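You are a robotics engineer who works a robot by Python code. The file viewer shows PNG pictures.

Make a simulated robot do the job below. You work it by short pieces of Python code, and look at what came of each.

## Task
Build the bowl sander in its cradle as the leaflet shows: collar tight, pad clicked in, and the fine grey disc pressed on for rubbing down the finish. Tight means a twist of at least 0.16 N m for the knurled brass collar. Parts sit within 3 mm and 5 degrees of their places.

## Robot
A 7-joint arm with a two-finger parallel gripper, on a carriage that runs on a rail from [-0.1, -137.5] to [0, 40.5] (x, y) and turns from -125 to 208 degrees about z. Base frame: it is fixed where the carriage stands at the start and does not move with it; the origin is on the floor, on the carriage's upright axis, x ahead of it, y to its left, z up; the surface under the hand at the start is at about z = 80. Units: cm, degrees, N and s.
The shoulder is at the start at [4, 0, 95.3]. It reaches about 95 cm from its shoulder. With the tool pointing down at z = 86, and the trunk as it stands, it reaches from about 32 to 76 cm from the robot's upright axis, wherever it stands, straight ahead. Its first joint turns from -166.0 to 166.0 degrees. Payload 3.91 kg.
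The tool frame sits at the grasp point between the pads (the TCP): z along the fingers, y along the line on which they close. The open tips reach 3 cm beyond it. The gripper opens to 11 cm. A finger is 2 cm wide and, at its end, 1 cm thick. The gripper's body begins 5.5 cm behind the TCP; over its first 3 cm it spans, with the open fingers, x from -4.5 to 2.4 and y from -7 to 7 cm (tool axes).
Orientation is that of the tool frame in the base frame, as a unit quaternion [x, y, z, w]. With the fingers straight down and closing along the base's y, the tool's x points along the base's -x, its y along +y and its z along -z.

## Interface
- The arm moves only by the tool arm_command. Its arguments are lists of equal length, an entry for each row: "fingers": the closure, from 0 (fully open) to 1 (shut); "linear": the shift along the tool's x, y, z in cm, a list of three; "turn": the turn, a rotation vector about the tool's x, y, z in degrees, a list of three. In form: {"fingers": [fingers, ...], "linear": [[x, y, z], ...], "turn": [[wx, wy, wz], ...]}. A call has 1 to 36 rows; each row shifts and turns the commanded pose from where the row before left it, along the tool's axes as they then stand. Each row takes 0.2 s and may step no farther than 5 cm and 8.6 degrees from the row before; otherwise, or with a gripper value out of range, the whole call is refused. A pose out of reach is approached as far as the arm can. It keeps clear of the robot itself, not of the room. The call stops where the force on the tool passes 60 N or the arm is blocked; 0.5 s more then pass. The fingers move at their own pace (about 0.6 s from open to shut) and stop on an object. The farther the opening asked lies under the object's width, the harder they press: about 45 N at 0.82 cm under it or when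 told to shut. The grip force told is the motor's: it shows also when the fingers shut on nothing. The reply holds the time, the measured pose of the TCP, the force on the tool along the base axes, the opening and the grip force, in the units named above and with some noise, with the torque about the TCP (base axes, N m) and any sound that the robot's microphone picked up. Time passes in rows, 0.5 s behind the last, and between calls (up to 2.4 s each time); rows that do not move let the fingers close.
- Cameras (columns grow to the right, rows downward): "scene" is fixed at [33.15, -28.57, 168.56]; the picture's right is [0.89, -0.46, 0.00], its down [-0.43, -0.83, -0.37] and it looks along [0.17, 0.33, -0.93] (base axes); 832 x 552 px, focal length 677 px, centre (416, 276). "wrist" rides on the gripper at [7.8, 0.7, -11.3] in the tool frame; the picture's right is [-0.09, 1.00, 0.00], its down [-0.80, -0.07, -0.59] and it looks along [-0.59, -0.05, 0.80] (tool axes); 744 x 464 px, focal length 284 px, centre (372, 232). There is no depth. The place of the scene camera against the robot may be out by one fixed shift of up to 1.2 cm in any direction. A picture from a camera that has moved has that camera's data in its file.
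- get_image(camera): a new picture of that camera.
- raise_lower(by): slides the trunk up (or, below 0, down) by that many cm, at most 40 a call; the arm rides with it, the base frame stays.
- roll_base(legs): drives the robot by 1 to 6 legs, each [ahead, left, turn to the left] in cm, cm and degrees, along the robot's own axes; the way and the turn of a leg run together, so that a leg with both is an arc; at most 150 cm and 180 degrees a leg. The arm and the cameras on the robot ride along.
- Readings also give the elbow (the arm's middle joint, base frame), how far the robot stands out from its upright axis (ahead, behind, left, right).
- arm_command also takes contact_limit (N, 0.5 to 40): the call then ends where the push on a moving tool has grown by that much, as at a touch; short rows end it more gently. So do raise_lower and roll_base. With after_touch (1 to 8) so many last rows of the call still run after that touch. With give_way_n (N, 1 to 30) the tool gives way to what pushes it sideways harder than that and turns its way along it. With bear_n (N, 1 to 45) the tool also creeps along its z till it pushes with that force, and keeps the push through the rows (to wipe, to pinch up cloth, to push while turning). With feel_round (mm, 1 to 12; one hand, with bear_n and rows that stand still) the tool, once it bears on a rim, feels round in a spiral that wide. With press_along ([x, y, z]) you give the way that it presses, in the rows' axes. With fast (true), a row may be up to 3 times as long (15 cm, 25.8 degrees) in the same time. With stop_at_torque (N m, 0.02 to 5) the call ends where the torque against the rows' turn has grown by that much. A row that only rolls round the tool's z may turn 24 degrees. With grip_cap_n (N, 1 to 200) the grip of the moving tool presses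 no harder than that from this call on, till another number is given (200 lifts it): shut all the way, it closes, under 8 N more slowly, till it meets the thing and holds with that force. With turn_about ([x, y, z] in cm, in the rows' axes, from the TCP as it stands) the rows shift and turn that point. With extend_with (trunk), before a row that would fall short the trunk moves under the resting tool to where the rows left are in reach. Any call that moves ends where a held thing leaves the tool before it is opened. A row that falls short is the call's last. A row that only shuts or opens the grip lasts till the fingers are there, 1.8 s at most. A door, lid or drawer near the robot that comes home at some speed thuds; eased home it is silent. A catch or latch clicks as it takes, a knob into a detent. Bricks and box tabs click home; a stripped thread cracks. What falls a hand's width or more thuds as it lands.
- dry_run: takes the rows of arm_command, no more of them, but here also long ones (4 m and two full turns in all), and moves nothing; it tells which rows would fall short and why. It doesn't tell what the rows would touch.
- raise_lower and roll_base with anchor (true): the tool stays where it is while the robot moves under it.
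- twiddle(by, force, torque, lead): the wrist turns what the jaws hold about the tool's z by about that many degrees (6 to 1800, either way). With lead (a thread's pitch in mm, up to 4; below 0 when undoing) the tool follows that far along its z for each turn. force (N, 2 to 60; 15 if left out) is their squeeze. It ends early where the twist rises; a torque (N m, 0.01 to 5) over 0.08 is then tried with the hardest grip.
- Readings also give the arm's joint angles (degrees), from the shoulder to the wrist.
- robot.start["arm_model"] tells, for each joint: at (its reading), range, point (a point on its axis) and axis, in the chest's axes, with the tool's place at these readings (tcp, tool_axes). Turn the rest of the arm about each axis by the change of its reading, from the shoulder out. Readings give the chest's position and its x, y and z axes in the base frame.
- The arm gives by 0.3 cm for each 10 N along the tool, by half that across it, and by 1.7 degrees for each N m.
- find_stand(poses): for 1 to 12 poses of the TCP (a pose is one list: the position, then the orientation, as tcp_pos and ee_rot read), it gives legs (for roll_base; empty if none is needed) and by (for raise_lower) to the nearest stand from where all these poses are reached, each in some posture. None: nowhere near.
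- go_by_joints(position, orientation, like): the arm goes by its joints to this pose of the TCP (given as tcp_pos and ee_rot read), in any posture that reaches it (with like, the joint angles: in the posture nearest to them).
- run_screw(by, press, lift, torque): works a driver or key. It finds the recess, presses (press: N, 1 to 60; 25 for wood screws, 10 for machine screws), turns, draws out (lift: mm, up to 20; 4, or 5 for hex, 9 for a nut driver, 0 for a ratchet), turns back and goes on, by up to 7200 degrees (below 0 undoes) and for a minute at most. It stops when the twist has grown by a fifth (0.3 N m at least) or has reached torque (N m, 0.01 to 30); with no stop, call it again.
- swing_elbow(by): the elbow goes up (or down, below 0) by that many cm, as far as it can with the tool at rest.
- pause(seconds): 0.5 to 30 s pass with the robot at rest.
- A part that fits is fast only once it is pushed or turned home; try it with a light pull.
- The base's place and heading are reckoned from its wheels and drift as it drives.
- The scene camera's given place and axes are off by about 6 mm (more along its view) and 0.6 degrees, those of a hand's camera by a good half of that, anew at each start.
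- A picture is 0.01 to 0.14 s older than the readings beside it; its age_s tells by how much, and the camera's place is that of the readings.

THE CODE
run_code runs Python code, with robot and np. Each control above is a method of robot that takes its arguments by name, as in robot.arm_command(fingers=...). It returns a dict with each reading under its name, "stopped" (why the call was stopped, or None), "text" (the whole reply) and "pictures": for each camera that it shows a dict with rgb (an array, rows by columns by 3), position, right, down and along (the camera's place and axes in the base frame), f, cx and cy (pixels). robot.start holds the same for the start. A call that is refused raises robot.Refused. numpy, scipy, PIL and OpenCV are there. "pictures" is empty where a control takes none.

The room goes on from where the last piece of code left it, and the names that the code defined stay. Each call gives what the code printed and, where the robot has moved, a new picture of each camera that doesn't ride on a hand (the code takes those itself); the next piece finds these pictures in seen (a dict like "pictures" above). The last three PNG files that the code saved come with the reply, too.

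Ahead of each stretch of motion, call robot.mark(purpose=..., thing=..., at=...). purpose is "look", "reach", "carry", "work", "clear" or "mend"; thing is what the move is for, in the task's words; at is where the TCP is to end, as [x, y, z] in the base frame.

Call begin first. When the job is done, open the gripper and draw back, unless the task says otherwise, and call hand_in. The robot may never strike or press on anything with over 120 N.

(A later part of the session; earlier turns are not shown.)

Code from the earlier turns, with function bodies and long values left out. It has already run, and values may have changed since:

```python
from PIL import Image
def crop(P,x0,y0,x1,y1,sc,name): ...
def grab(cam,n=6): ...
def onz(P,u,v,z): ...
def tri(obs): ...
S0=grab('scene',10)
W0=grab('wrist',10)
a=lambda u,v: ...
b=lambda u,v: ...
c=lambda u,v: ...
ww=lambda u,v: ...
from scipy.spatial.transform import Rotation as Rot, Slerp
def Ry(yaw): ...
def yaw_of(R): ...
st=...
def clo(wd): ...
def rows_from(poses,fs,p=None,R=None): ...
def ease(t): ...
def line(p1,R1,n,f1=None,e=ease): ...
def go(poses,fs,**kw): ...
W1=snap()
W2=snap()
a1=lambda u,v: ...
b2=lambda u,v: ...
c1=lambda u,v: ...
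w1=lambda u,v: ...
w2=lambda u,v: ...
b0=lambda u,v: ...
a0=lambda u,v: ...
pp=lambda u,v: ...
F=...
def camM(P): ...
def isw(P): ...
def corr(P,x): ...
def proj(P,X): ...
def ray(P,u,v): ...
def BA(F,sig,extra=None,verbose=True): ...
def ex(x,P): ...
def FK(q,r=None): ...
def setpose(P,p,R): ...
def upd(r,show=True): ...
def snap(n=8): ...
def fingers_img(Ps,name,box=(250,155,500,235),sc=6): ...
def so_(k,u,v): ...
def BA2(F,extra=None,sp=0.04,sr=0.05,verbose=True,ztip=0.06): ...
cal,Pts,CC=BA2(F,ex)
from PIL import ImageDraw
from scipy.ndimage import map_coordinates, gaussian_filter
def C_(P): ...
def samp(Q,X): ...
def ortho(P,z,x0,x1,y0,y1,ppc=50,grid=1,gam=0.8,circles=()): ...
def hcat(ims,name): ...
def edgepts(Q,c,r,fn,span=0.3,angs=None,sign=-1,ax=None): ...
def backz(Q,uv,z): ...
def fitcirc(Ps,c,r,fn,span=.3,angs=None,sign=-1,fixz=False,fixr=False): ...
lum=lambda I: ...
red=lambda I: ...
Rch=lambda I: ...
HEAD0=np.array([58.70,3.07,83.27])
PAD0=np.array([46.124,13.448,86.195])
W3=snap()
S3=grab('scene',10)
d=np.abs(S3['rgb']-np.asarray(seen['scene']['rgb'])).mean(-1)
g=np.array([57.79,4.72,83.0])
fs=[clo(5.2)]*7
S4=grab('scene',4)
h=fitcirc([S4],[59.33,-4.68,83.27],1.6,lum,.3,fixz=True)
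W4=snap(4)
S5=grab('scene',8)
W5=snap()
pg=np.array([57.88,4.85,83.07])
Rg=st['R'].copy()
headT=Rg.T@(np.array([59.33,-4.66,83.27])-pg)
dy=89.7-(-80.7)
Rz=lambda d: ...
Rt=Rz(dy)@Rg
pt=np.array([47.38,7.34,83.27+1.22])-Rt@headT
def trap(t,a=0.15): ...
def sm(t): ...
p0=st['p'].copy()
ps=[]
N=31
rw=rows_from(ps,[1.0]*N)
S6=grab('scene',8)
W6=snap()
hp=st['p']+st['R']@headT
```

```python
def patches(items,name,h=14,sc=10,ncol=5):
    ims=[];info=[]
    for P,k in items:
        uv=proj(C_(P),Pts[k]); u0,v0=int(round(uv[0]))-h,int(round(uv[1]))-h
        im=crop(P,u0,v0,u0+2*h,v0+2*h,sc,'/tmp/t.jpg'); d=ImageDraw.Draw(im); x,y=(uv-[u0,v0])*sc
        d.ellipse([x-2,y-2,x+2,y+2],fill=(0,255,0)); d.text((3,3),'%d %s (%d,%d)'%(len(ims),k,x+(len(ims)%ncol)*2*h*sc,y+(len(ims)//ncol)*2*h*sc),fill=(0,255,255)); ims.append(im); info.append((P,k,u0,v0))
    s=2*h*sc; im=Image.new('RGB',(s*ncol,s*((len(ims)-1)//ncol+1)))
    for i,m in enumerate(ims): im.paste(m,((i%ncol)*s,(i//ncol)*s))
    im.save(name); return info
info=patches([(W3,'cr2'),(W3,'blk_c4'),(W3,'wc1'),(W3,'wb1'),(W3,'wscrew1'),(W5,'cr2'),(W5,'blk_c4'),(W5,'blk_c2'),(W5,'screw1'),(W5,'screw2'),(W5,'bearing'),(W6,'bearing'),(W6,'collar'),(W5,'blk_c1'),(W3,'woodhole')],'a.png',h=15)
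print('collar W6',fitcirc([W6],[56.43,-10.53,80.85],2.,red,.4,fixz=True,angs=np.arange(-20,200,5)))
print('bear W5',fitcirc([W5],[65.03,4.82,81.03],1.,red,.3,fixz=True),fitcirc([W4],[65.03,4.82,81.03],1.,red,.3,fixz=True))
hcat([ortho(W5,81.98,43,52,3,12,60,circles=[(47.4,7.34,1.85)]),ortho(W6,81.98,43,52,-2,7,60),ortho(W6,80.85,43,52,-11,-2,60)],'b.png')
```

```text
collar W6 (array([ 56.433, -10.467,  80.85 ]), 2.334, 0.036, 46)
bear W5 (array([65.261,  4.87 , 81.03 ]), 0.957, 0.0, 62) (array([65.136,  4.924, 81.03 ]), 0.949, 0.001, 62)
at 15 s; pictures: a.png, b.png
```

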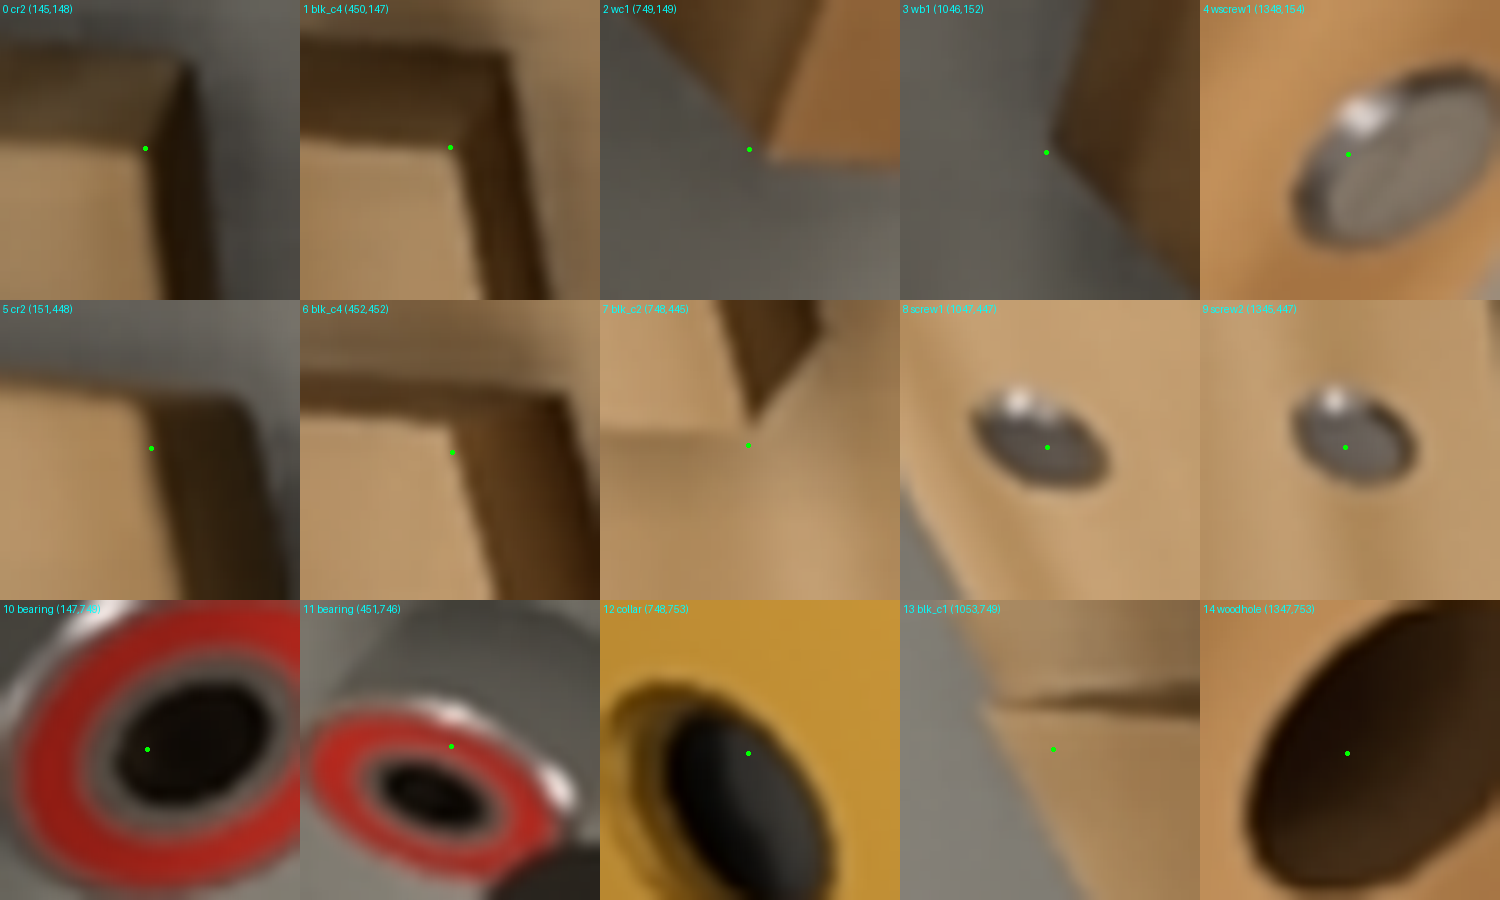

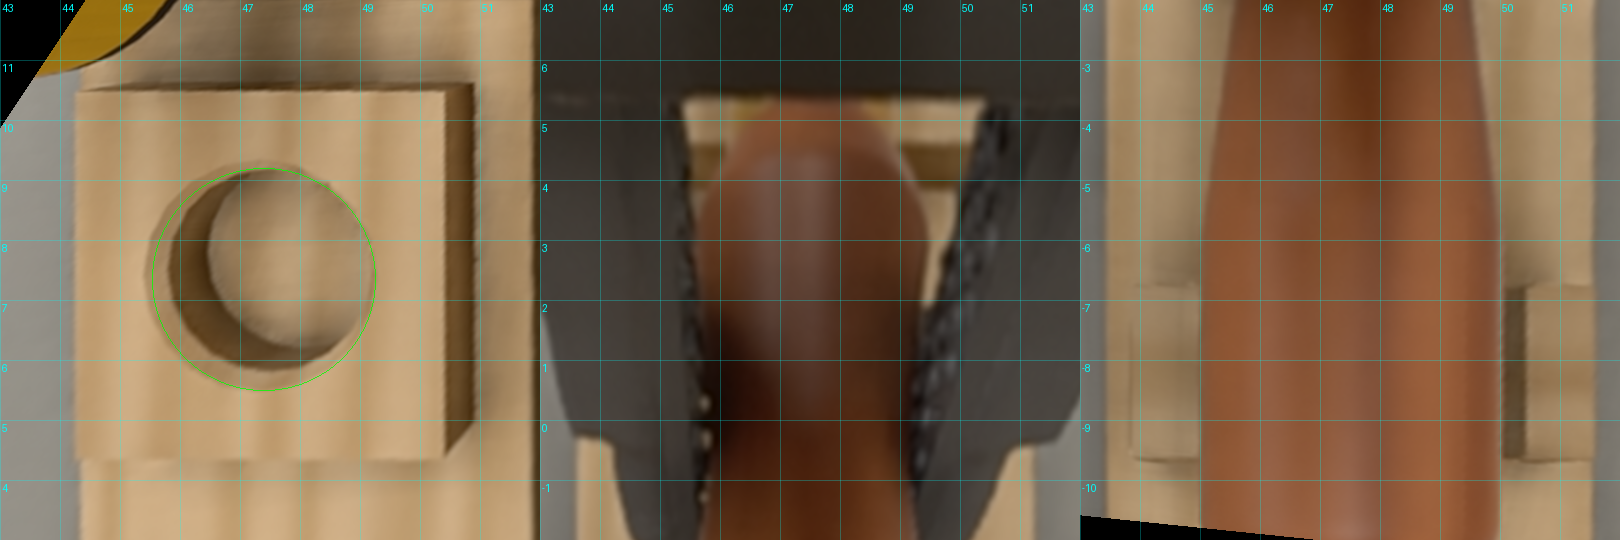

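```python
def addobs(info,d,h=15,sc=10,ncol=5):
    s=2*h*sc
    for i,(x,y) in d.items():
        P,k,u0,v0=info[i]; F[k].append((P,u0+(x-(i%ncol)*s)/sc,v0+(y-(i//ncol)*s)/sc))
setpose(W5,np.array([57.87,4.85,83.06]),W5['R'])
addobs(info,{0:(145,150),1:(455,152),2:(763,160),3:(1048,143),4:(1408,165),5:(140,402),6:(448,425),7:(750,436),8:(1041,448),9:(1353,445),10:(192,744),11:(432,794),13:(977,706),14:(1389,733)})
# collar hole centre in W6 (top rim of the chamfer)
F['collar'].append((W6,339.5/2,85/2))
cal,Pts,CC=BA2(F,ex,sp=0.05,sr=0.07)
print('pad',fitcirc([S0,W0,W1,W2],PAD0,2.5,Rch,.4,sign=1))
print('head0',fitcirc([S0,W0,W1,W2],Pts['headtop'],1.6,lum,.2))
hh=fitcirc([S5],[59.33,-4.68,Pts['headtop'][2]+.05],1.6,lum,.4,fixz=True); print(hh)
Q=CC[id(W5)]; headT=Q['R'].T@(hh[0]-Q['tcp']); Q=CC[id(W6)]; print(headT,Q['tcp']+Q['R']@headT, np.mean([Pts['blk_c%d'%i] for i in (1,2,3,4)],0))
```

```text
cost 55.04153638583236 156
[ 0.033  0.078 -0.129 -0.195  0.261  0.383  0.023  0.375  0.322  0.543 -0.388  0.244]
[0.051 0.032 0.083 0.093 0.105 0.104 0.166 0.23  0.254 0.158 0.096 0.131]
[[ 0.002 -0.014 -0.085  0.013  0.009  0.023]
 [ 0.038  0.05   0.018 -0.042  0.008  0.054]
 [ 0.004  0.057  0.073  0.041 -0.031  0.061]
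 [-0.041 -0.053 -0.007 -0.028 -0.012 -0.036]
 [-0.024 -0.026 -0.033 -0.01   0.022 -0.011]
 [ 0.021 -0.01   0.025 -0.007  0.02  -0.075]]
[ 0.953  0.077  2.998  0.63  -5.691 -8.814 -0.004 -1.668 -4.932  0.001 -0.992  2.887]
headtop [58.741  3.247 83.396] [0.038 0.047 0.099] [0.3, 0.5, 0.2, 0.2]
bearing [64.981  5.016 81.305] [0.044 0.046 0.091] [0.2, 0.1, 0.2, 0.1, 0.1]
screw1 [44.502  1.432 81.153] [0.04  0.043 0.088] [0.3, 0.1, 0.3, 0.3, 0.1]
screw2 [50.477  1.419 81.154] [0.035 0.041 0.088] [0.4, 0.0, 0.1, 0.1]
blk_c1 [44.509 10.428 82.135] [0.043 0.038 0.084] [0.4, 0.3, 0.1]
blk_c2 [50.475  4.412 82.121] [0.033 0.039 0.085] [0.4, 0.1, 0.6, 0.2]
blk_c3 [44.556  4.474 82.117] [0.047 0.052 0.086] [0.3, 0.3]
blk_c4 [50.496 10.445 82.12 ] [0.031 0.034 0.084] [1.5, 0.1, 0.1, 0.1, 0.2, 0.2]
cr1 [43.539 11.875 81.022] [0.049 0.056 0.088] [0.5, 0.3]
cr2 [51.458 11.909 81.025] [0.032 0.034 0.086] [0.4, 0.2, 0.3, 0.1, 0.2, 0.2]
cr3 [ 43.482 -12.505  81.018] [0.06  0.066 0.088] [0.2, 0.3, 0.7]
cr4 [ 51.414 -12.524  81.028] [0.065 0.064 0.088] [0.3, 0.4]
collar [ 56.51  -10.29   81.109] [0.066 0.048 0.123] [0.1, 0.1, 0.0]
woodhole [64.524 19.447 83.762] [0.054 0.051 0.094] [0.1, 0.2, 0.3, 0.3, 0.3]
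wscrew1 [66.722 17.138 83.984] [0.061 0.051 0.099] [0.4, 0.4, 0.6, 0.2, 0.2]
wscrew2 [66.757 21.704 83.877] [0.098 0.067 0.163] [0.2, 0.2, 0.2]
wc1 [61.546 16.402 83.764] [0.042 0.044 0.094] [0.5, 0.5, 0.4, 0.1, 0.5]
wb1 [61.561 16.426 79.829] [0.043 0.045 0.11 ] [0.3, 0.7, 0.5, 0.4, 0.5]
wc2 [67.55  16.385 83.763] [0.06  0.053 0.096] [0.4, 0.2, 0.2, 0.1]
grey [ 54.017 -22.731  80.715] [0.082 0.083 0.109] [0.2, 0.2]
red [ 44.434 -21.544  80.714] [0.076 0.083 0.109] [0.2, 0.3, 0.7]
green [ 63.457 -21.563  80.713] [0.09  0.084 0.11 ] [0.1, 0.3]
leafc [71.033 20.871 79.97 ] [0.11  0.065 0.174] [0.4, 0.5, 0.5, 0.5]
pad (array([46.197, 13.5  , 86.314]), 2.503, 0.021, 236)
head0 (array([58.728,  3.229, 83.469]), 1.602, 0.026, 242)
(array([59.38 , -4.465, 83.446]), 1.598, 0.017, 62)
[-9.39   0.007 -0.406] [47.277  7.088 87.39 ] [47.509  7.44  82.123]
at 15 s; pictures: none, as the robot has not moved
```

```python
def overlay(P,curves,box,sc,gam=.8):
    im=crop(P,*box,sc,'/tmp/t.jpg'); im=Image.fromarray((255*(np.asarray(im)/255.)**gam).astype(np.uint8)); d=ImageDraw.Draw(im,'RGBA'); Q=C_(P)
    for cv in curves: d.line([tuple(x) for x in (proj(Q,cv)-box[:2])*sc],fill=(0,255,0,200))
    return im
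th=np.linspace(0,2*np.pi,73)
def ring(c,r,n=(0,0,1)):
    n=np.array(n,float); n/=np.linalg.norm(n); u=np.cross(n,[1,0.01,0.02]); u/=np.linalg.norm(u); v=np.cross(n,u); return np.array(c)+r*(np.outer(np.cos(th),u)+np.outer(np.sin(th),v))
def hmodel(head,hd):
    d=-np.array([np.cos(np.radians(hd)),np.sin(np.radians(hd)),0]); o=np.array(head)-[0,0,1.8]
    return [ring(o+d*s,r,d) for s,r in ((19.2,.9),(17.9,1.8),(6.1,1.0),(4.6,1.0))]+[ring(head,1.6)]
def around(P,X,h): uv=proj(C_(P),X); return np.array([int(uv[0])-h,int(uv[1])-h,int(uv[0])+h,int(uv[1])+h])
m0=hmodel([58.728,3.229,83.45],-79); m5=hmodel(hh[0],-80.7); Q=CC[id(W6)]; m6=hmodel(Q['tcp']+Q['R']@headT,89.2)
hcat([overlay(P,m,around(P,m[0].mean(0),h),200/h) for P,m,h in ((W1,m0,30),(W3,m5,50),(S5,m5,20),(S6,m6,20))],'a.png')
hcat([overlay(P,m,around(P,m[2].mean(0),h),200/h) for P,m,h in ((W2,m0,40),(S5,m5,20),(W5,m5,40),(W6,m6,40))],'b.png')
hcat([ortho(W6,85.55,43,52,-11,2,60),ortho(W6,83.9,43,52,-11,2,60),ortho(S0,83.9,43,52,-11,2,60)],'c.png')
```

```text
at 15 s; pictures: a.png, b.png, c.png
```

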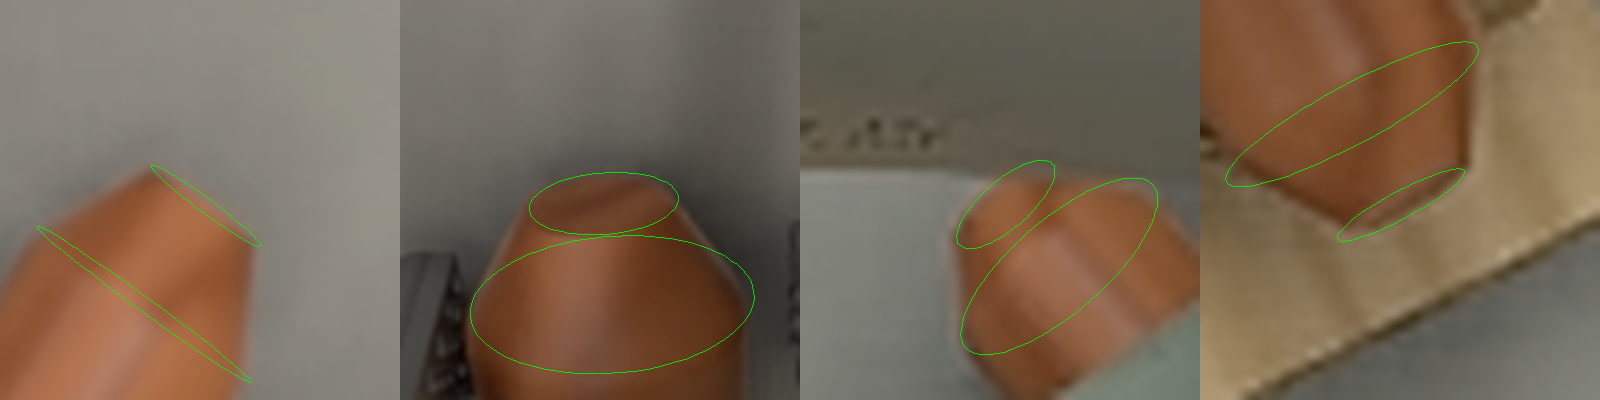

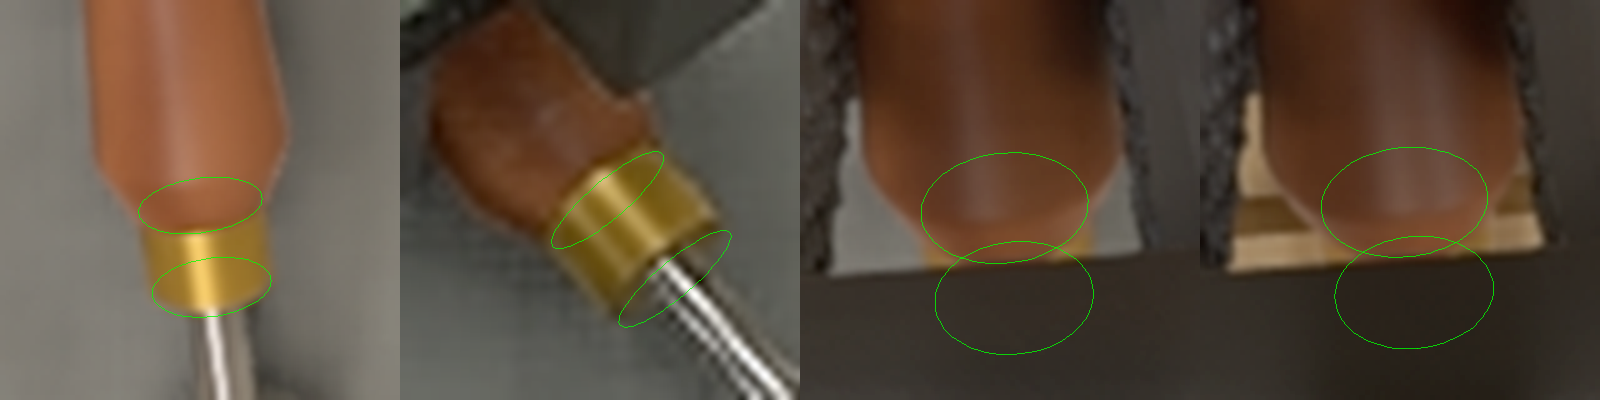

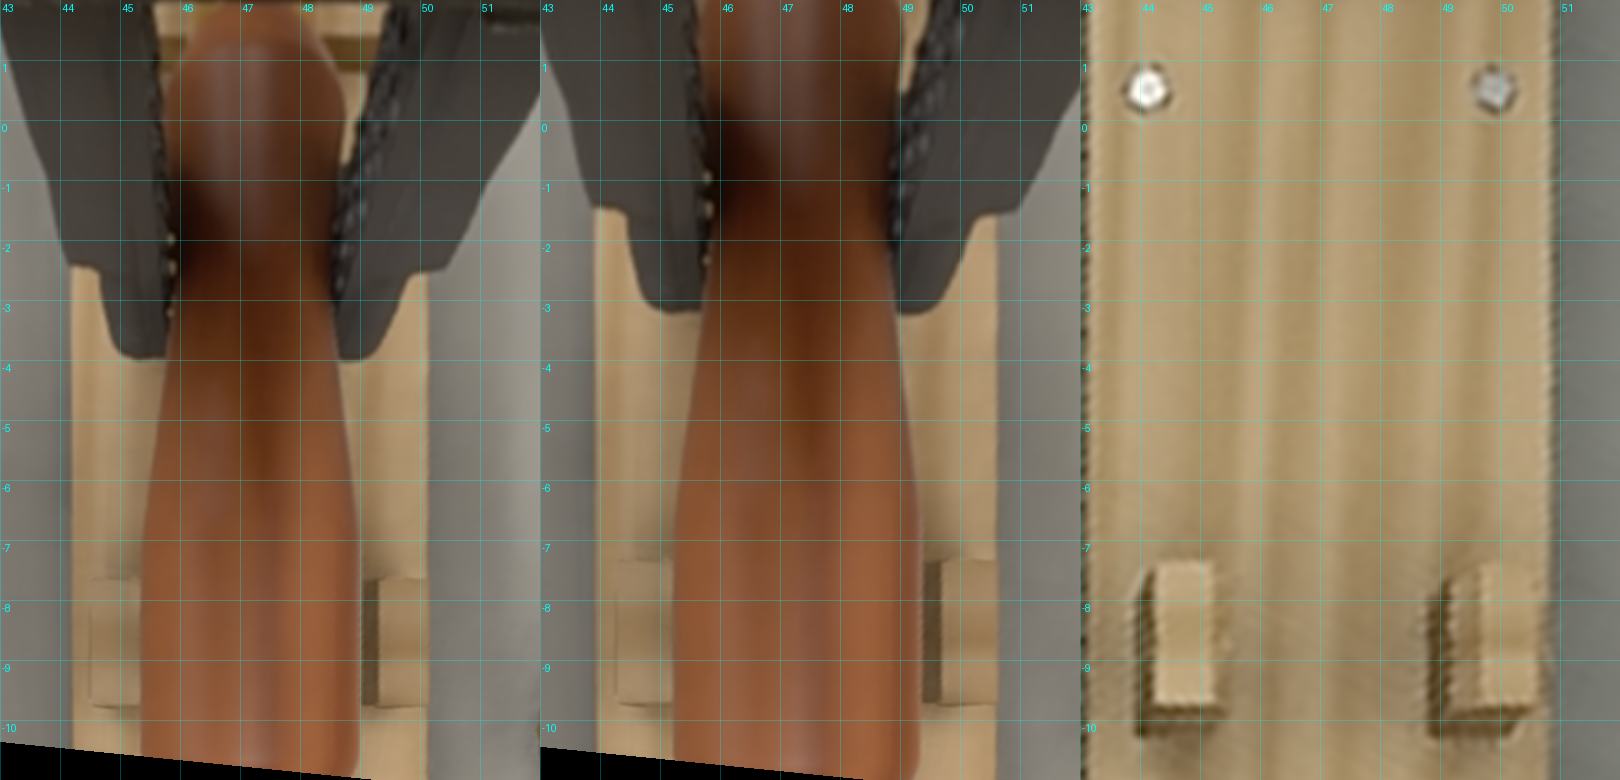

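```python
p0=st['p'].copy(); tgt=p0+[0.27,0.33,-3.05]; Rt=Rz(yaw_of(st['R'])+0.25-yaw_of(Rg))@Rg
robot.mark(purpose='carry',thing='sander handle',at=(tgt+[0,0,.3]).tolist())
zs=[.35,.8,1.25,1.65,2.0,2.3,2.55,2.75,2.9,3.05]
ps=[(np.r_[p0[:2]+(tgt-p0)[:2]*min(1,(i+1)/2),p0[2]-z],Rt) for i,z in enumerate(zs)]
r=go(ps,[1.0]*len(ps),contact_limit=8)
W7=snap(); crop(W7,0,0,744,464,2,'w.png')
```

```text
clock: 17.6
tcp_pos: [47.58, -1.98, 84.24]
contact_force: [0.1, -0.1, 0.4]
wrist_torque: [-0.01, -0.01, 0.0]
grip_width: 2.71
grip_force: 45.1
joint angles: [21.9, 22.4, 22.9, 118.1, -13.3, 41.9, -80.5]
elbow: [21.06, -5.02, 129.12]
joints allow a turn about the tool's z of: [320.0, -130.0]
chest position: [-0.01, -0.01, 95.3]
stopped in row 10: the force on the tool changed by as much as was asked; the commanded pose now lies on the row's line, as far along as the tool got
FK [47.502 -1.975 84.244] yaw 89.91 zaxis [-0.    -0.006 -1.   ] stopped stopped in row 10: the force on the tool changed by as much as was asked; the commanded pose now lies on the row's line, as far along as the tool got
at 18 s; pictures: scene, w.png
```

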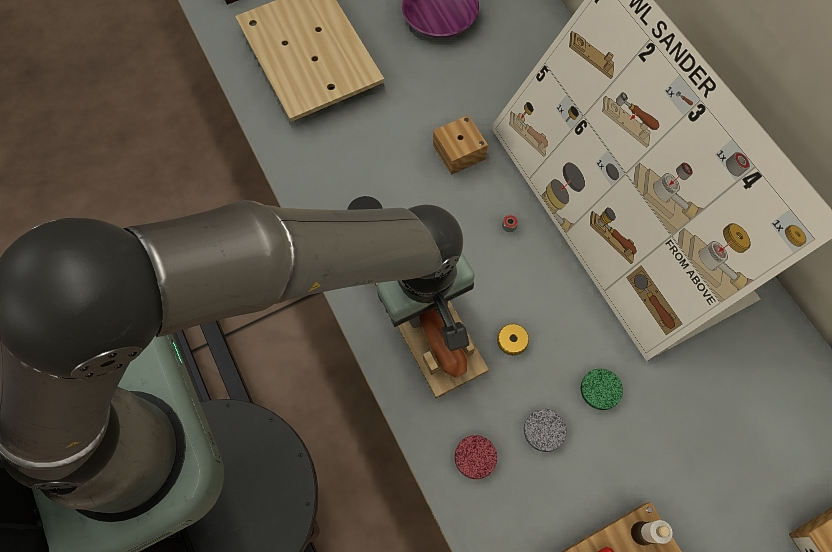

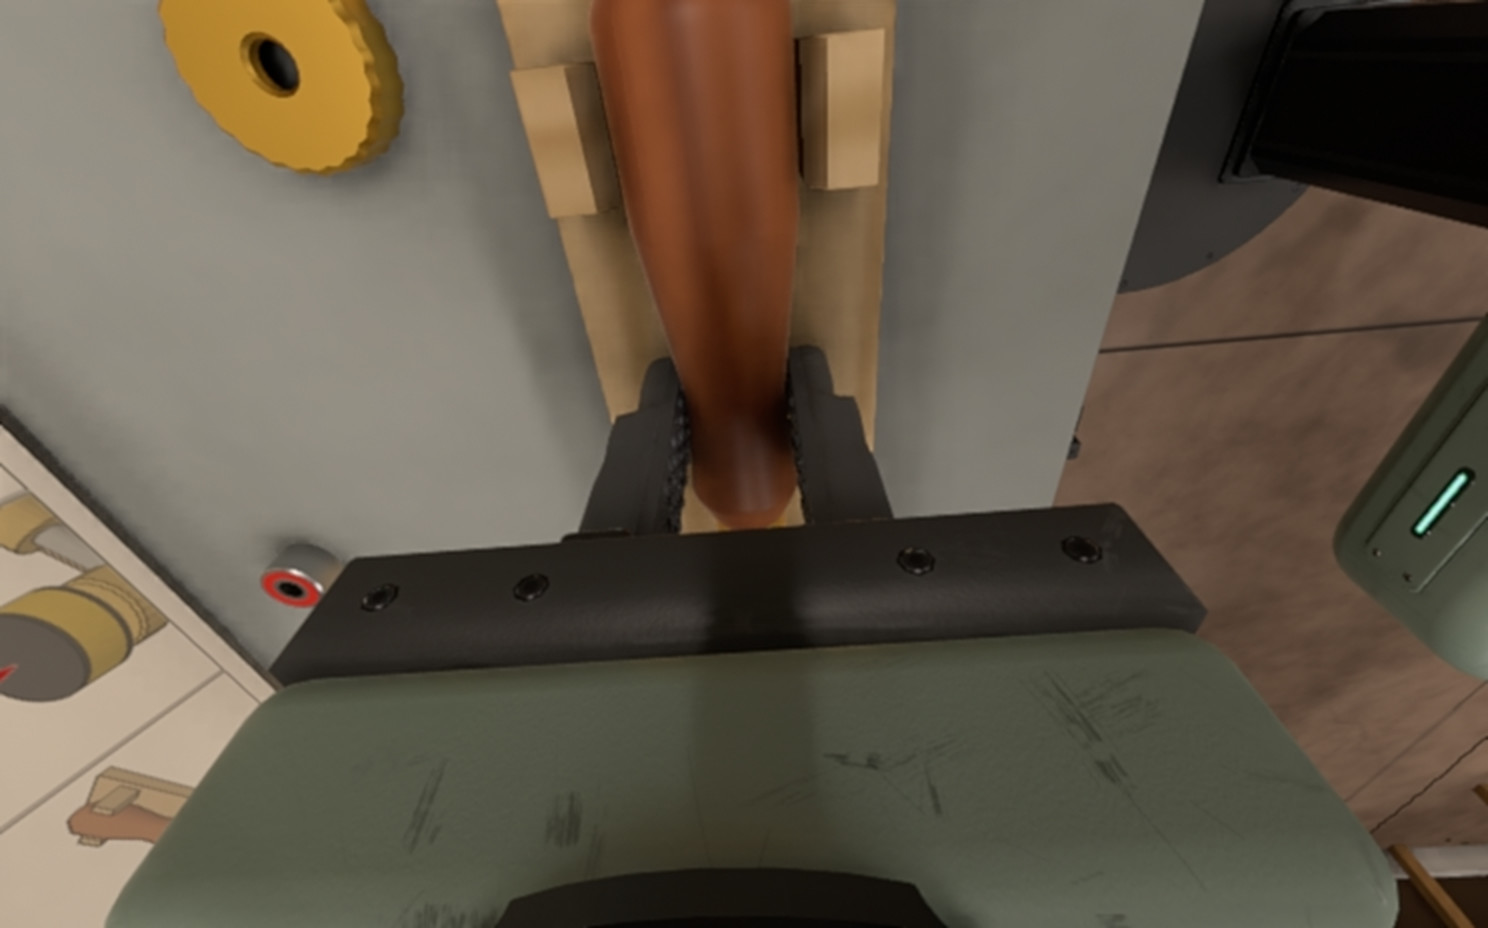

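```python
def arc(p1,R1,ztop,n,up=0.35,dn=0.4,xy0=0.15,xy1=0.9):
    p0,R0=st['p'].copy(),st['R'].copy(); p1=np.array(p1,float); rv=Rot.from_matrix(R1@R0.T).as_rotvec(); out=[]
    for i in range(1,n+1):
        t=i/n; u=sm((t-xy0)/(xy1-xy0)); z=p0[2]+(ztop-p0[2])*sm(t/up)+(p1[2]-ztop)*sm((t-(1-dn))/dn)
        out.append((np.r_[p0[:2]+(p1-p0)[:2]*u,z],Rot.from_rotvec(rv*trap((t-xy0)/(xy1-xy0),.2)).as_matrix()@R0))
    return out
robot.mark(purpose='clear',thing='sander handle',at=[47.5,-1.98,88.3])
ps,fs=line(st['p']+[0,0,4.0],st['R'],3); ps=[(st['p'].copy(),st['R'].copy())]*2+ps
r=go(ps,[clo(4.4)]*5)
W8=snap(4)
robot.mark(purpose='reach',thing='bearing',at=[64.98,5.02,83.6])
ps=arc([64.98,5.02,86.0],Ry(90),89.3,10,xy0=0,xy1=0.95)
r=go(ps,[clo(4.0)]*10)
W9=snap(); S9=grab('scene',8); crop(W9,0,0,744,464,2,'w.png')
```

```text
clock: 19.2
tcp_pos: [47.51, -1.93, 88.25]
contact_force: [-0.9, -0.2, -0.3]
wrist_torque: [0.06, 0.01, 0.01]
grip_width: 4.4
grip_force: 0.0
joint angles: [23.5, 18.2, 24.4, 116.3, -10.5, 47.5, -83.0]
elbow: [18.71, -4.61, 130.19]
joints allow a turn about the tool's z of: [320.0, -140.0]
chest position: [-0.01, -0.02, 95.3]
FK [47.423 -2.028 88.239] yaw 89.93 zaxis [ 0.    -0.006 -1.   ] stopped None
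clock: 21.6
tcp_pos: [65.18, 5.03, 86.14]
contact_force: [0.2, -0.8, 0.2]
wrist_torque: [-0.03, -0.02, 0.01]
grip_width: 4.02
grip_force: 0.0
joint angles: [8.7, 43.5, 21.9, 77.9, -16.8, 61.7, -74.3]
elbow: [32.82, -3.04, 120.59]
joints allow a turn about the tool's z of: [290.0, -120.0]
chest position: [-0.01, -0.01, 95.31]
FK [65.079  5.098 86.141] yaw 89.93 zaxis [ 0.001  0.003 -1.   ] stopped None
at 22 s; pictures: scene, w.png
```

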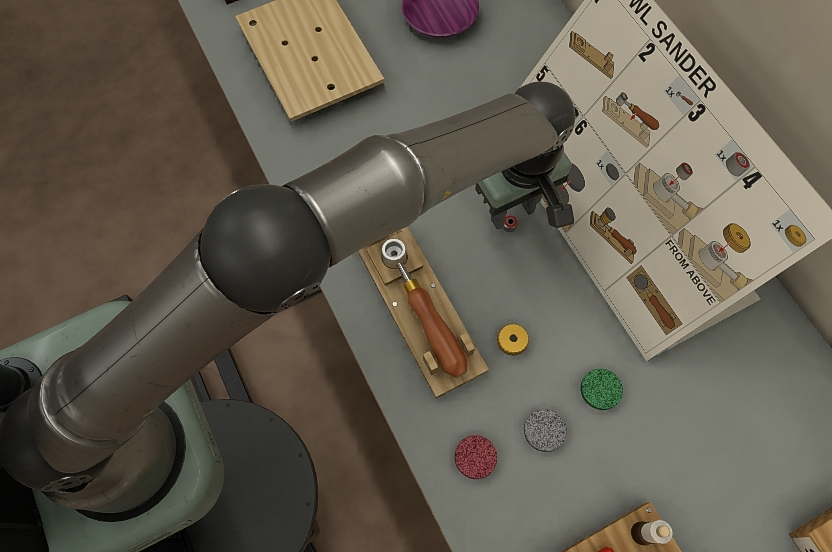

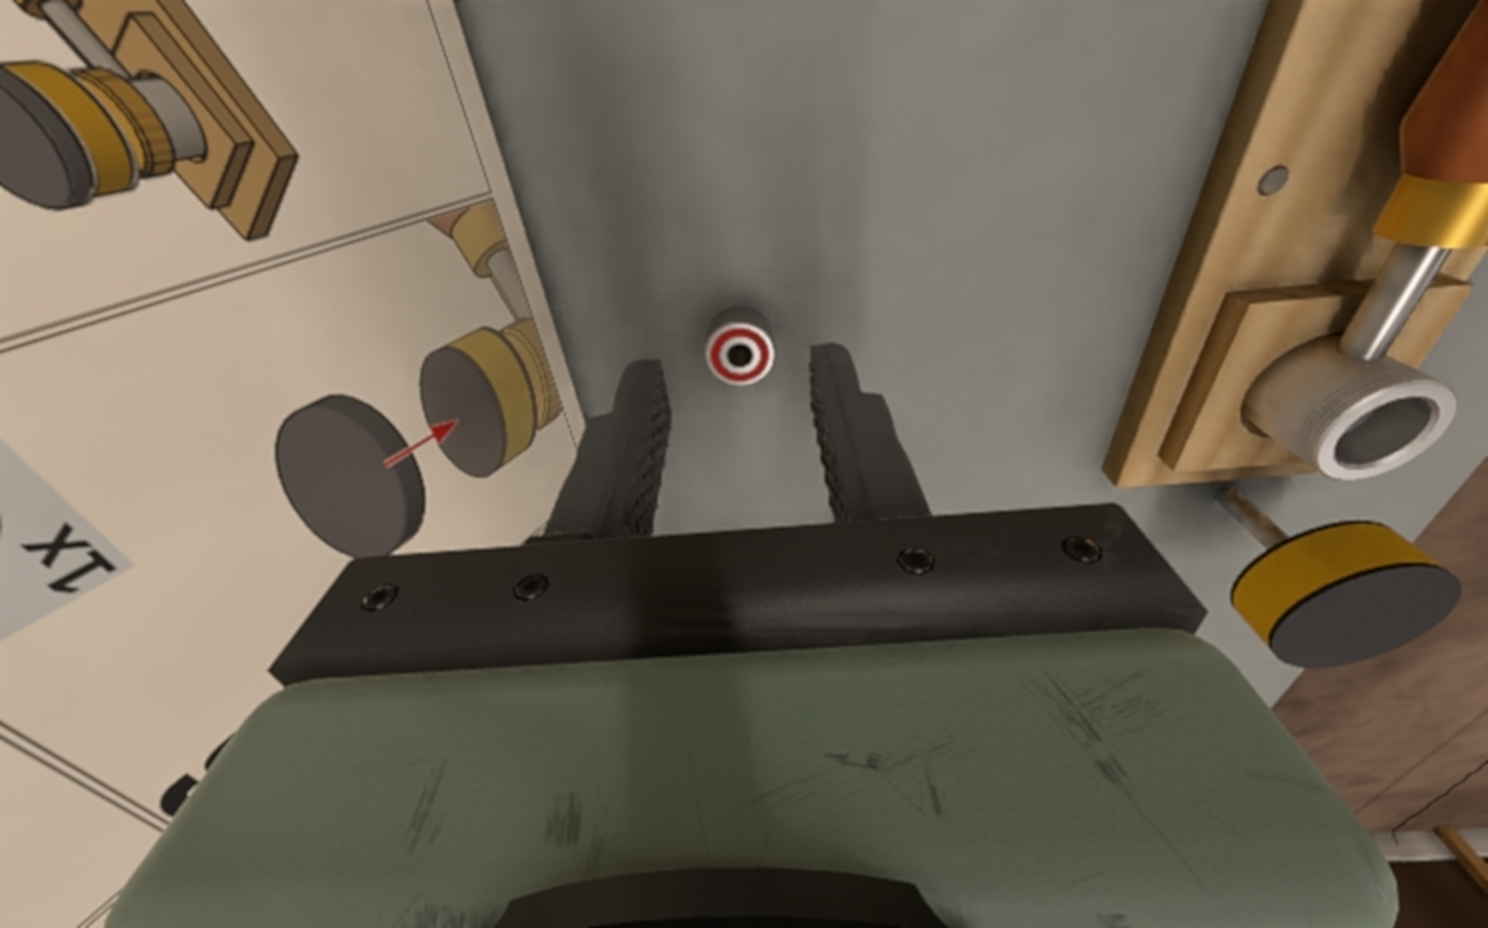

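```python
print('bear',fitcirc([W9],[64.98,5.02,81.3],.4,lum,.2,sign=1,fixz=True),fitcirc([W9],[64.98,5.02,81.3],1.08,lum,.2,fixz=True))
print('head',fitcirc([S9,W9],[47.5,7.44,84.62],1.6,lum,.3),fitcirc([S9],[47.5,7.44,84.62],1.6,lum,.3,fixz=True))
Pts['head2']=np.array([47.5,7.44,84.62])
info=patches([(W9,'cr2'),(W9,'blk_c4'),(W9,'blk_c2'),(W9,'blk_c3'),(W9,'screw2'),(W9,'bearing'),(W7,'bearing'),(W7,'collar'),(S9,'head2'),(W8,'bearing')],'a.png',h=15)
hcat([ortho(W9,84.62,44,51,4,11,80,circles=[(47.5,7.44,1.6)]),ortho(S9,84.62,44,51,4,11,80,circles=[(47.5,7.44,1.6)]),ortho(W9,86.3,43,50,10,17,80,circles=[(46.2,13.5,2.5)])],'b.png')
crop(W9,590,140,744,345,6,'c.png')
```

```text
bear (array([65.035,  5.153, 81.3  ]), 0.391, 0.003, 62) (array([65.037,  5.136, 81.3  ]), 1.066, 0.007, 62)
head (array([47.461,  7.445, 84.667]), 1.605, 0.036, 122) (array([47.459,  7.436, 84.62 ]), 1.594, 0.013, 62)
at 22 s; pictures: a.png, b.png, c.png
```

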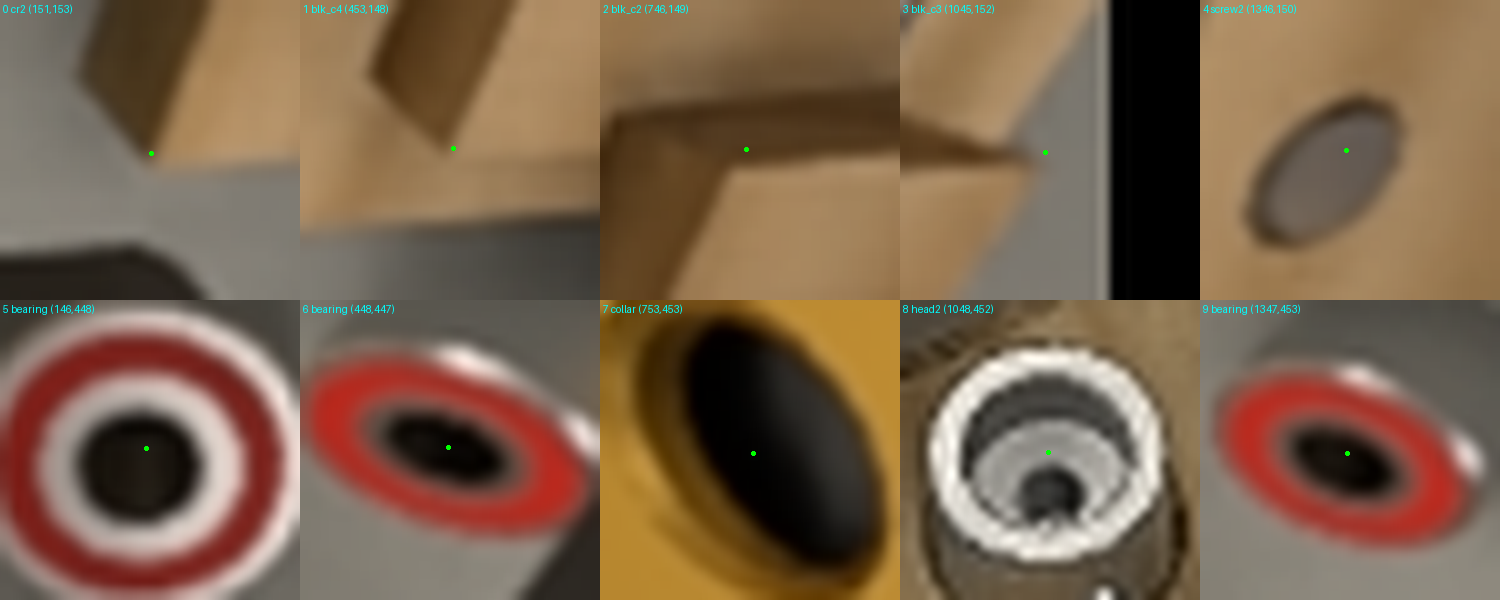

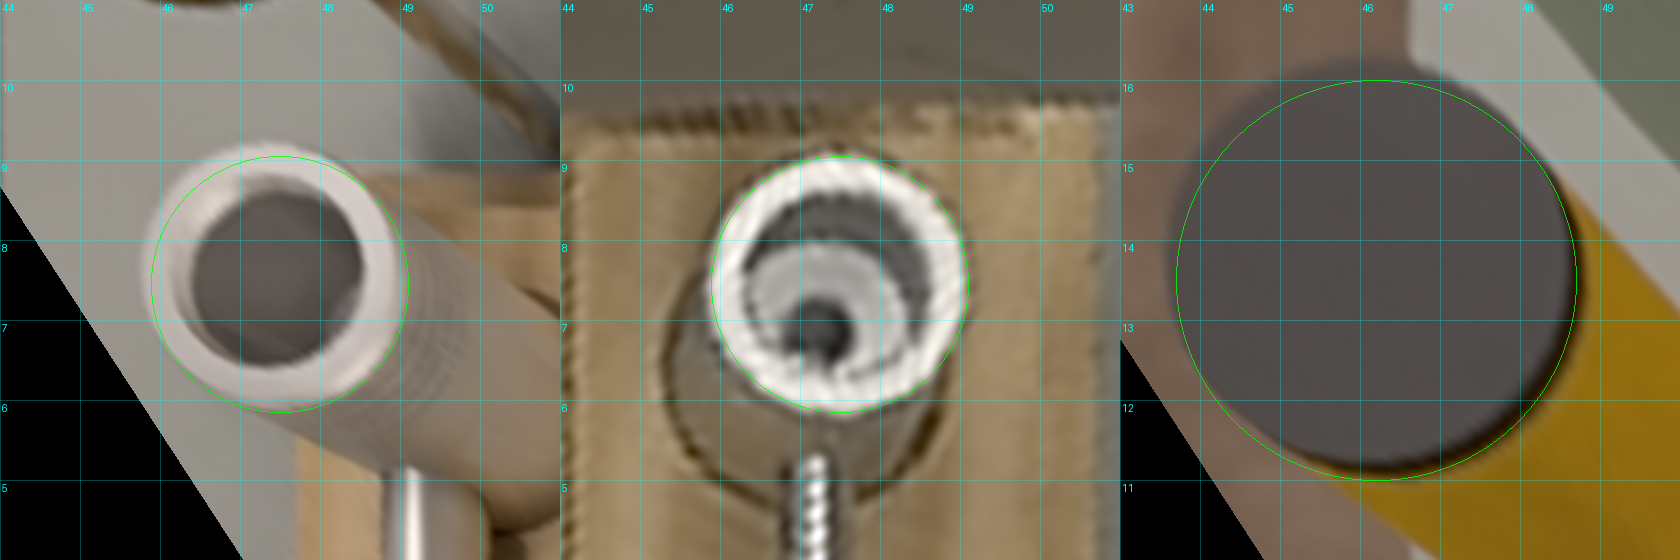

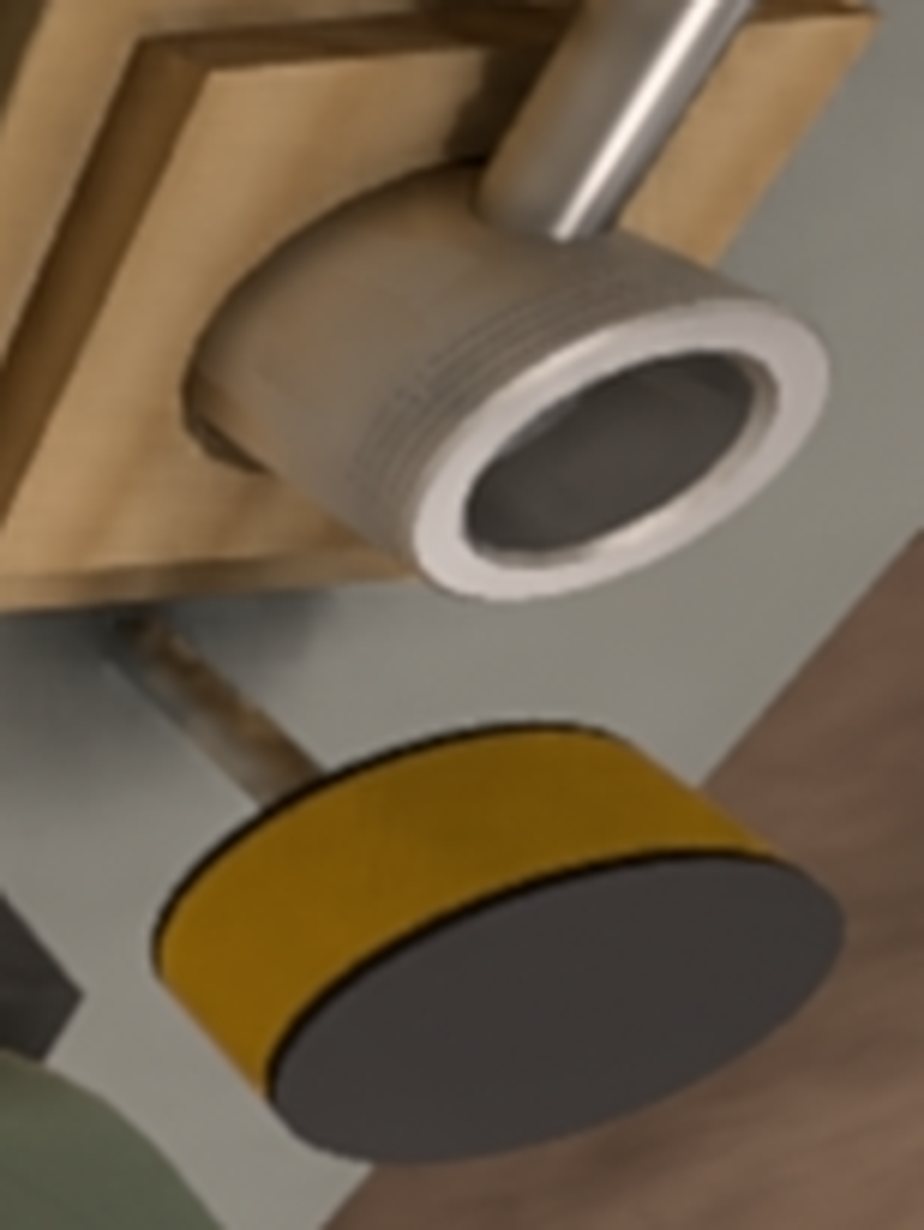

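```python
addobs(info,{0:(148,168),1:(443,160),2:(730,171),3:(1036,166),4:(1327,175),5:(139,467),6:(445,447),7:(748,453),9:(1342,459)})
cal,Pts,CC=BA2(F,ex,sp=0.05,sr=0.07,verbose=False); print(cal[:12]); 
for k in ('bearing','collar','cr2','blk_c4','wb1','grey'): print(k,Pts[k])
HEAD=fitcirc([S9,W9],[47.5,7.44,84.62],1.6,lum,.2); print(HEAD,fitcirc([S9],HEAD[0],1.6,lum,.2,fixz=True)); HEAD=HEAD[0]
off=CC[id(W9)]['tcp']-st['p']; print(off)
g=Pts['bearing']+[0,0,3-0.7]-off
robot.mark(purpose='reach',thing='bearing',at=g.tolist())
r=go(*line(g,Ry(90),4,clo(3.2)))
W10=snap(4); bb=fitcirc([W10],Pts['bearing'],.4,lum,.25,sign=1,fixz=True); print(bb, st['R'].T@(bb[0]-st['p']))
if np.linalg.norm(bb[0][:2]-st['p'][:2])<0.25 and bb[2]<0.02 and abs(bb[1]-.4)<.06:
    r=upd(robot.arm_command(fingers=[1.0],linear=[[0,0,0]],turn=[[0,0,0]],grip_cap_n=35)); st['f']=1.0
W11=snap(); crop(W11,272,110,472,280,6,'w.png')
bb=fitcirc([W11],Pts['bearing'],.4,lum,.25,sign=1,fixz=True); print(bb, st['R'].T@(bb[0]-st['p']))
```

```text
[ 0.053  0.064 -0.166 -0.186  0.331  0.317  0.086  0.319  0.377  0.556 -0.433  0.152]
bearing [65.005  5.056 81.33 ]
collar [ 56.55  -10.283  81.132]
cr2 [51.456 11.929 81.068]
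blk_c4 [50.497 10.46  82.151]
wb1 [61.553 16.462 79.867]
grey [ 54.077 -22.724  80.738]
(array([47.453,  7.411, 84.717]), 1.599, 0.019, 122) (array([47.453,  7.415, 84.717]), 1.593, 0.013, 62)
[-0.025 -0.048 -0.017]
clock: 22.9
tcp_pos: [64.91, 5.01, 83.54]
contact_force: [0.4, 0.4, -0.1]
wrist_torque: [0.01, -0.02, 0.01]
grip_width: 3.23
grip_force: 0.1
joint angles: [8.5, 45.0, 21.4, 79.5, -17.4, 58.7, -73.7]
elbow: [33.07, -3.1, 119.78]
joints allow a turn about the tool's z of: [290.0, -120.0]
chest position: [-0.02, -0.01, 95.31]
FK [64.886  5.134 83.61 ] yaw 89.89 zaxis [ 0.     0.003 -1.   ] stopped None
(array([65.007,  5.076, 81.33 ]), 0.398, 0.001, 62) [ 0.065 -0.12   2.28 ]
clock: 23.7
tcp_pos: [64.92, 5.02, 83.53]
contact_force: [-0.2, 1.0, 0.4]
mean force: [0.0, -0.1, -0.18]
wrist_torque: [0.03, 0.01, 0.01]
grip_width: 2.07
grip_force: 31.1
joint angles: [8.5, 45.0, 21.3, 79.5, -17.4, 58.7, -73.7]
elbow: [33.07, -3.1, 119.78]
joints allow a turn about the tool's z of: [290.0, -120.0]
chest position: [-0.02, -0.01, 95.3]
FK [64.89   5.045 83.583] yaw 89.84 zaxis [ 0.     0.002 -1.   ] stopped None
(array([64.897,  4.959, 81.33 ]), 0.396, 0.0, 62) [ 0.09  -0.007  2.252]
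at 24 s; pictures: scene, w.png
```

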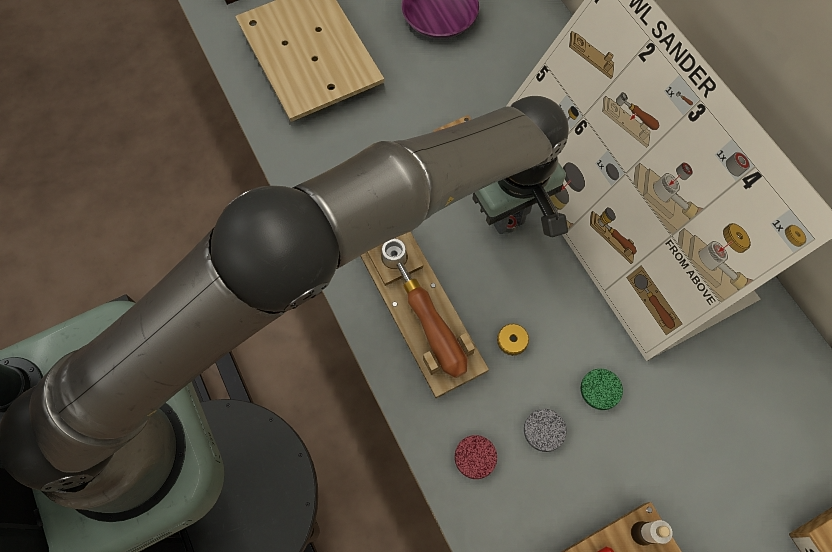

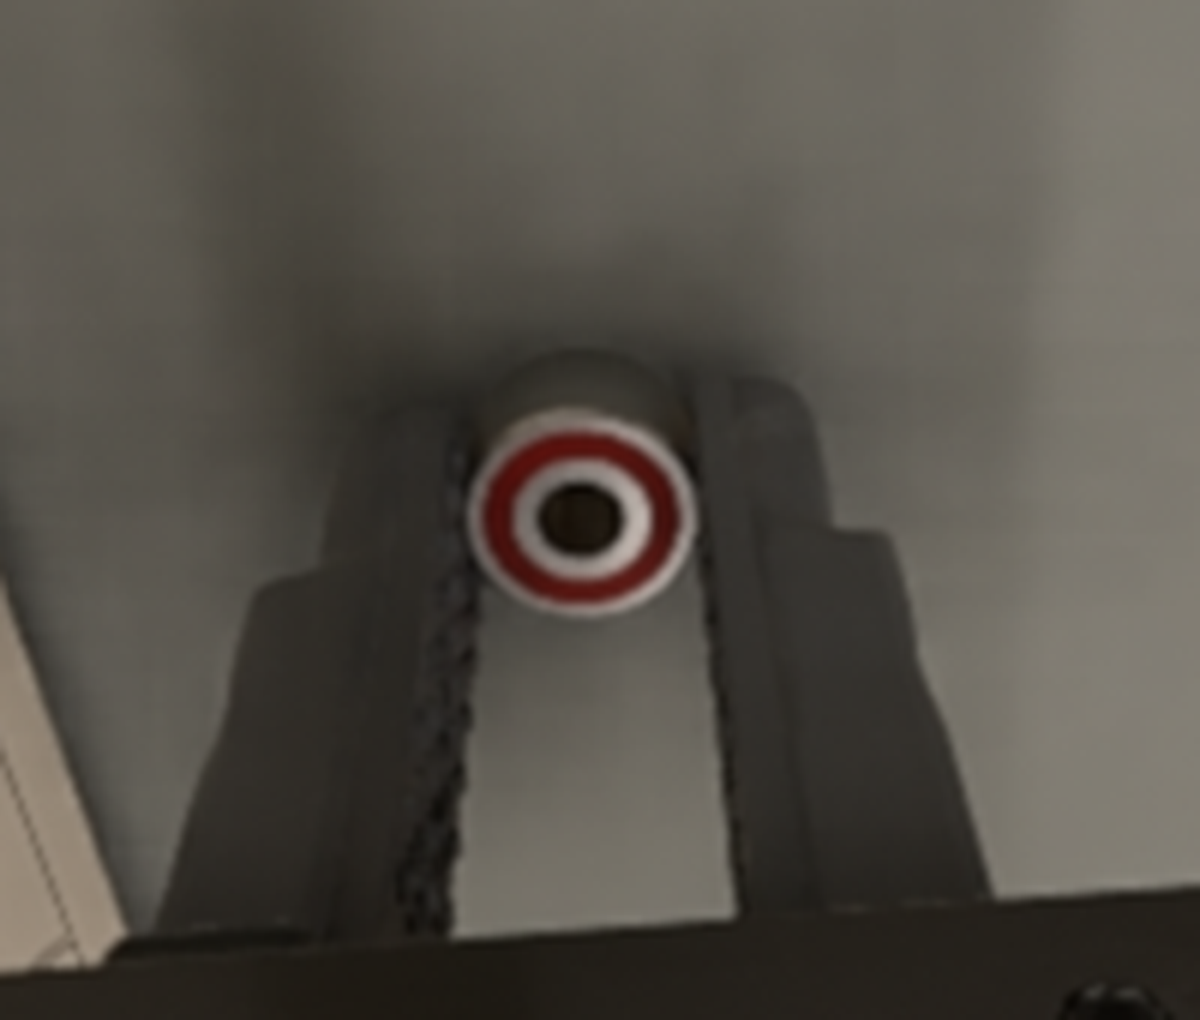

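```python
bT=np.array([0.09,0,2.26]); tg=HEAD-Ry(90)@(bT+[0,0,1.45])
robot.mark(purpose='carry',thing='bearing',at=(tg-[0,0,.7]).tolist())
ps=arc(tg+[0,0,1.5],Ry(90),91.0,14,up=0.5,dn=0.3,xy0=0.1,xy1=0.92)
r=go(ps,[1.0]*14)
W12=snap(); crop(W12,0,0,744,464,2,'w.png')
angs=np.arange(185,356,4)
print(fitcirc([W12],HEAD,1.6,lum,.25,angs=angs,fixz=True,fixr=True))
bb=fitcirc([W12],st['p']+st['R']@bT,.4,lum,.25,sign=1,fixz=True); print(bb, st['R'].T@(bb[0]-st['p']))
hcat([ortho(W12,HEAD[2],44,51,4,12,100,circles=[(HEAD[0],HEAD[1],1.6),(HEAD[0],HEAD[1],1.25)])],'a.png')
```

```text
clock: 27.0
tcp_pos: [47.5, 7.44, 89.93]
contact_force: [-0.2, -0.4, -0.2]
wrist_torque: [-0.01, 0.01, 0.01]
grip_width: 2.07
grip_force: 30.8
joint angles: [12.8, 17.6, 26.2, 114.2, -10.0, 50.1, -71.6]
elbow: [18.43, -1.57, 130.55]
joints allow a turn about the tool's z of: [260.0, -150.0]
chest position: [-0.02, -0.01, 95.3]
FK [47.493  7.418 89.891] yaw 90.36 zaxis [ 0.005  0.001 -1.   ] stopped None
(array([47.512,  7.44 , 84.717]), 1.6, 0.02, 45)
(array([47.508,  7.335, 87.631]), 0.396, 0.003, 62) [ 0.085 -0.003  2.26 ]
at 27 s; pictures: scene, w.png, a.png
```

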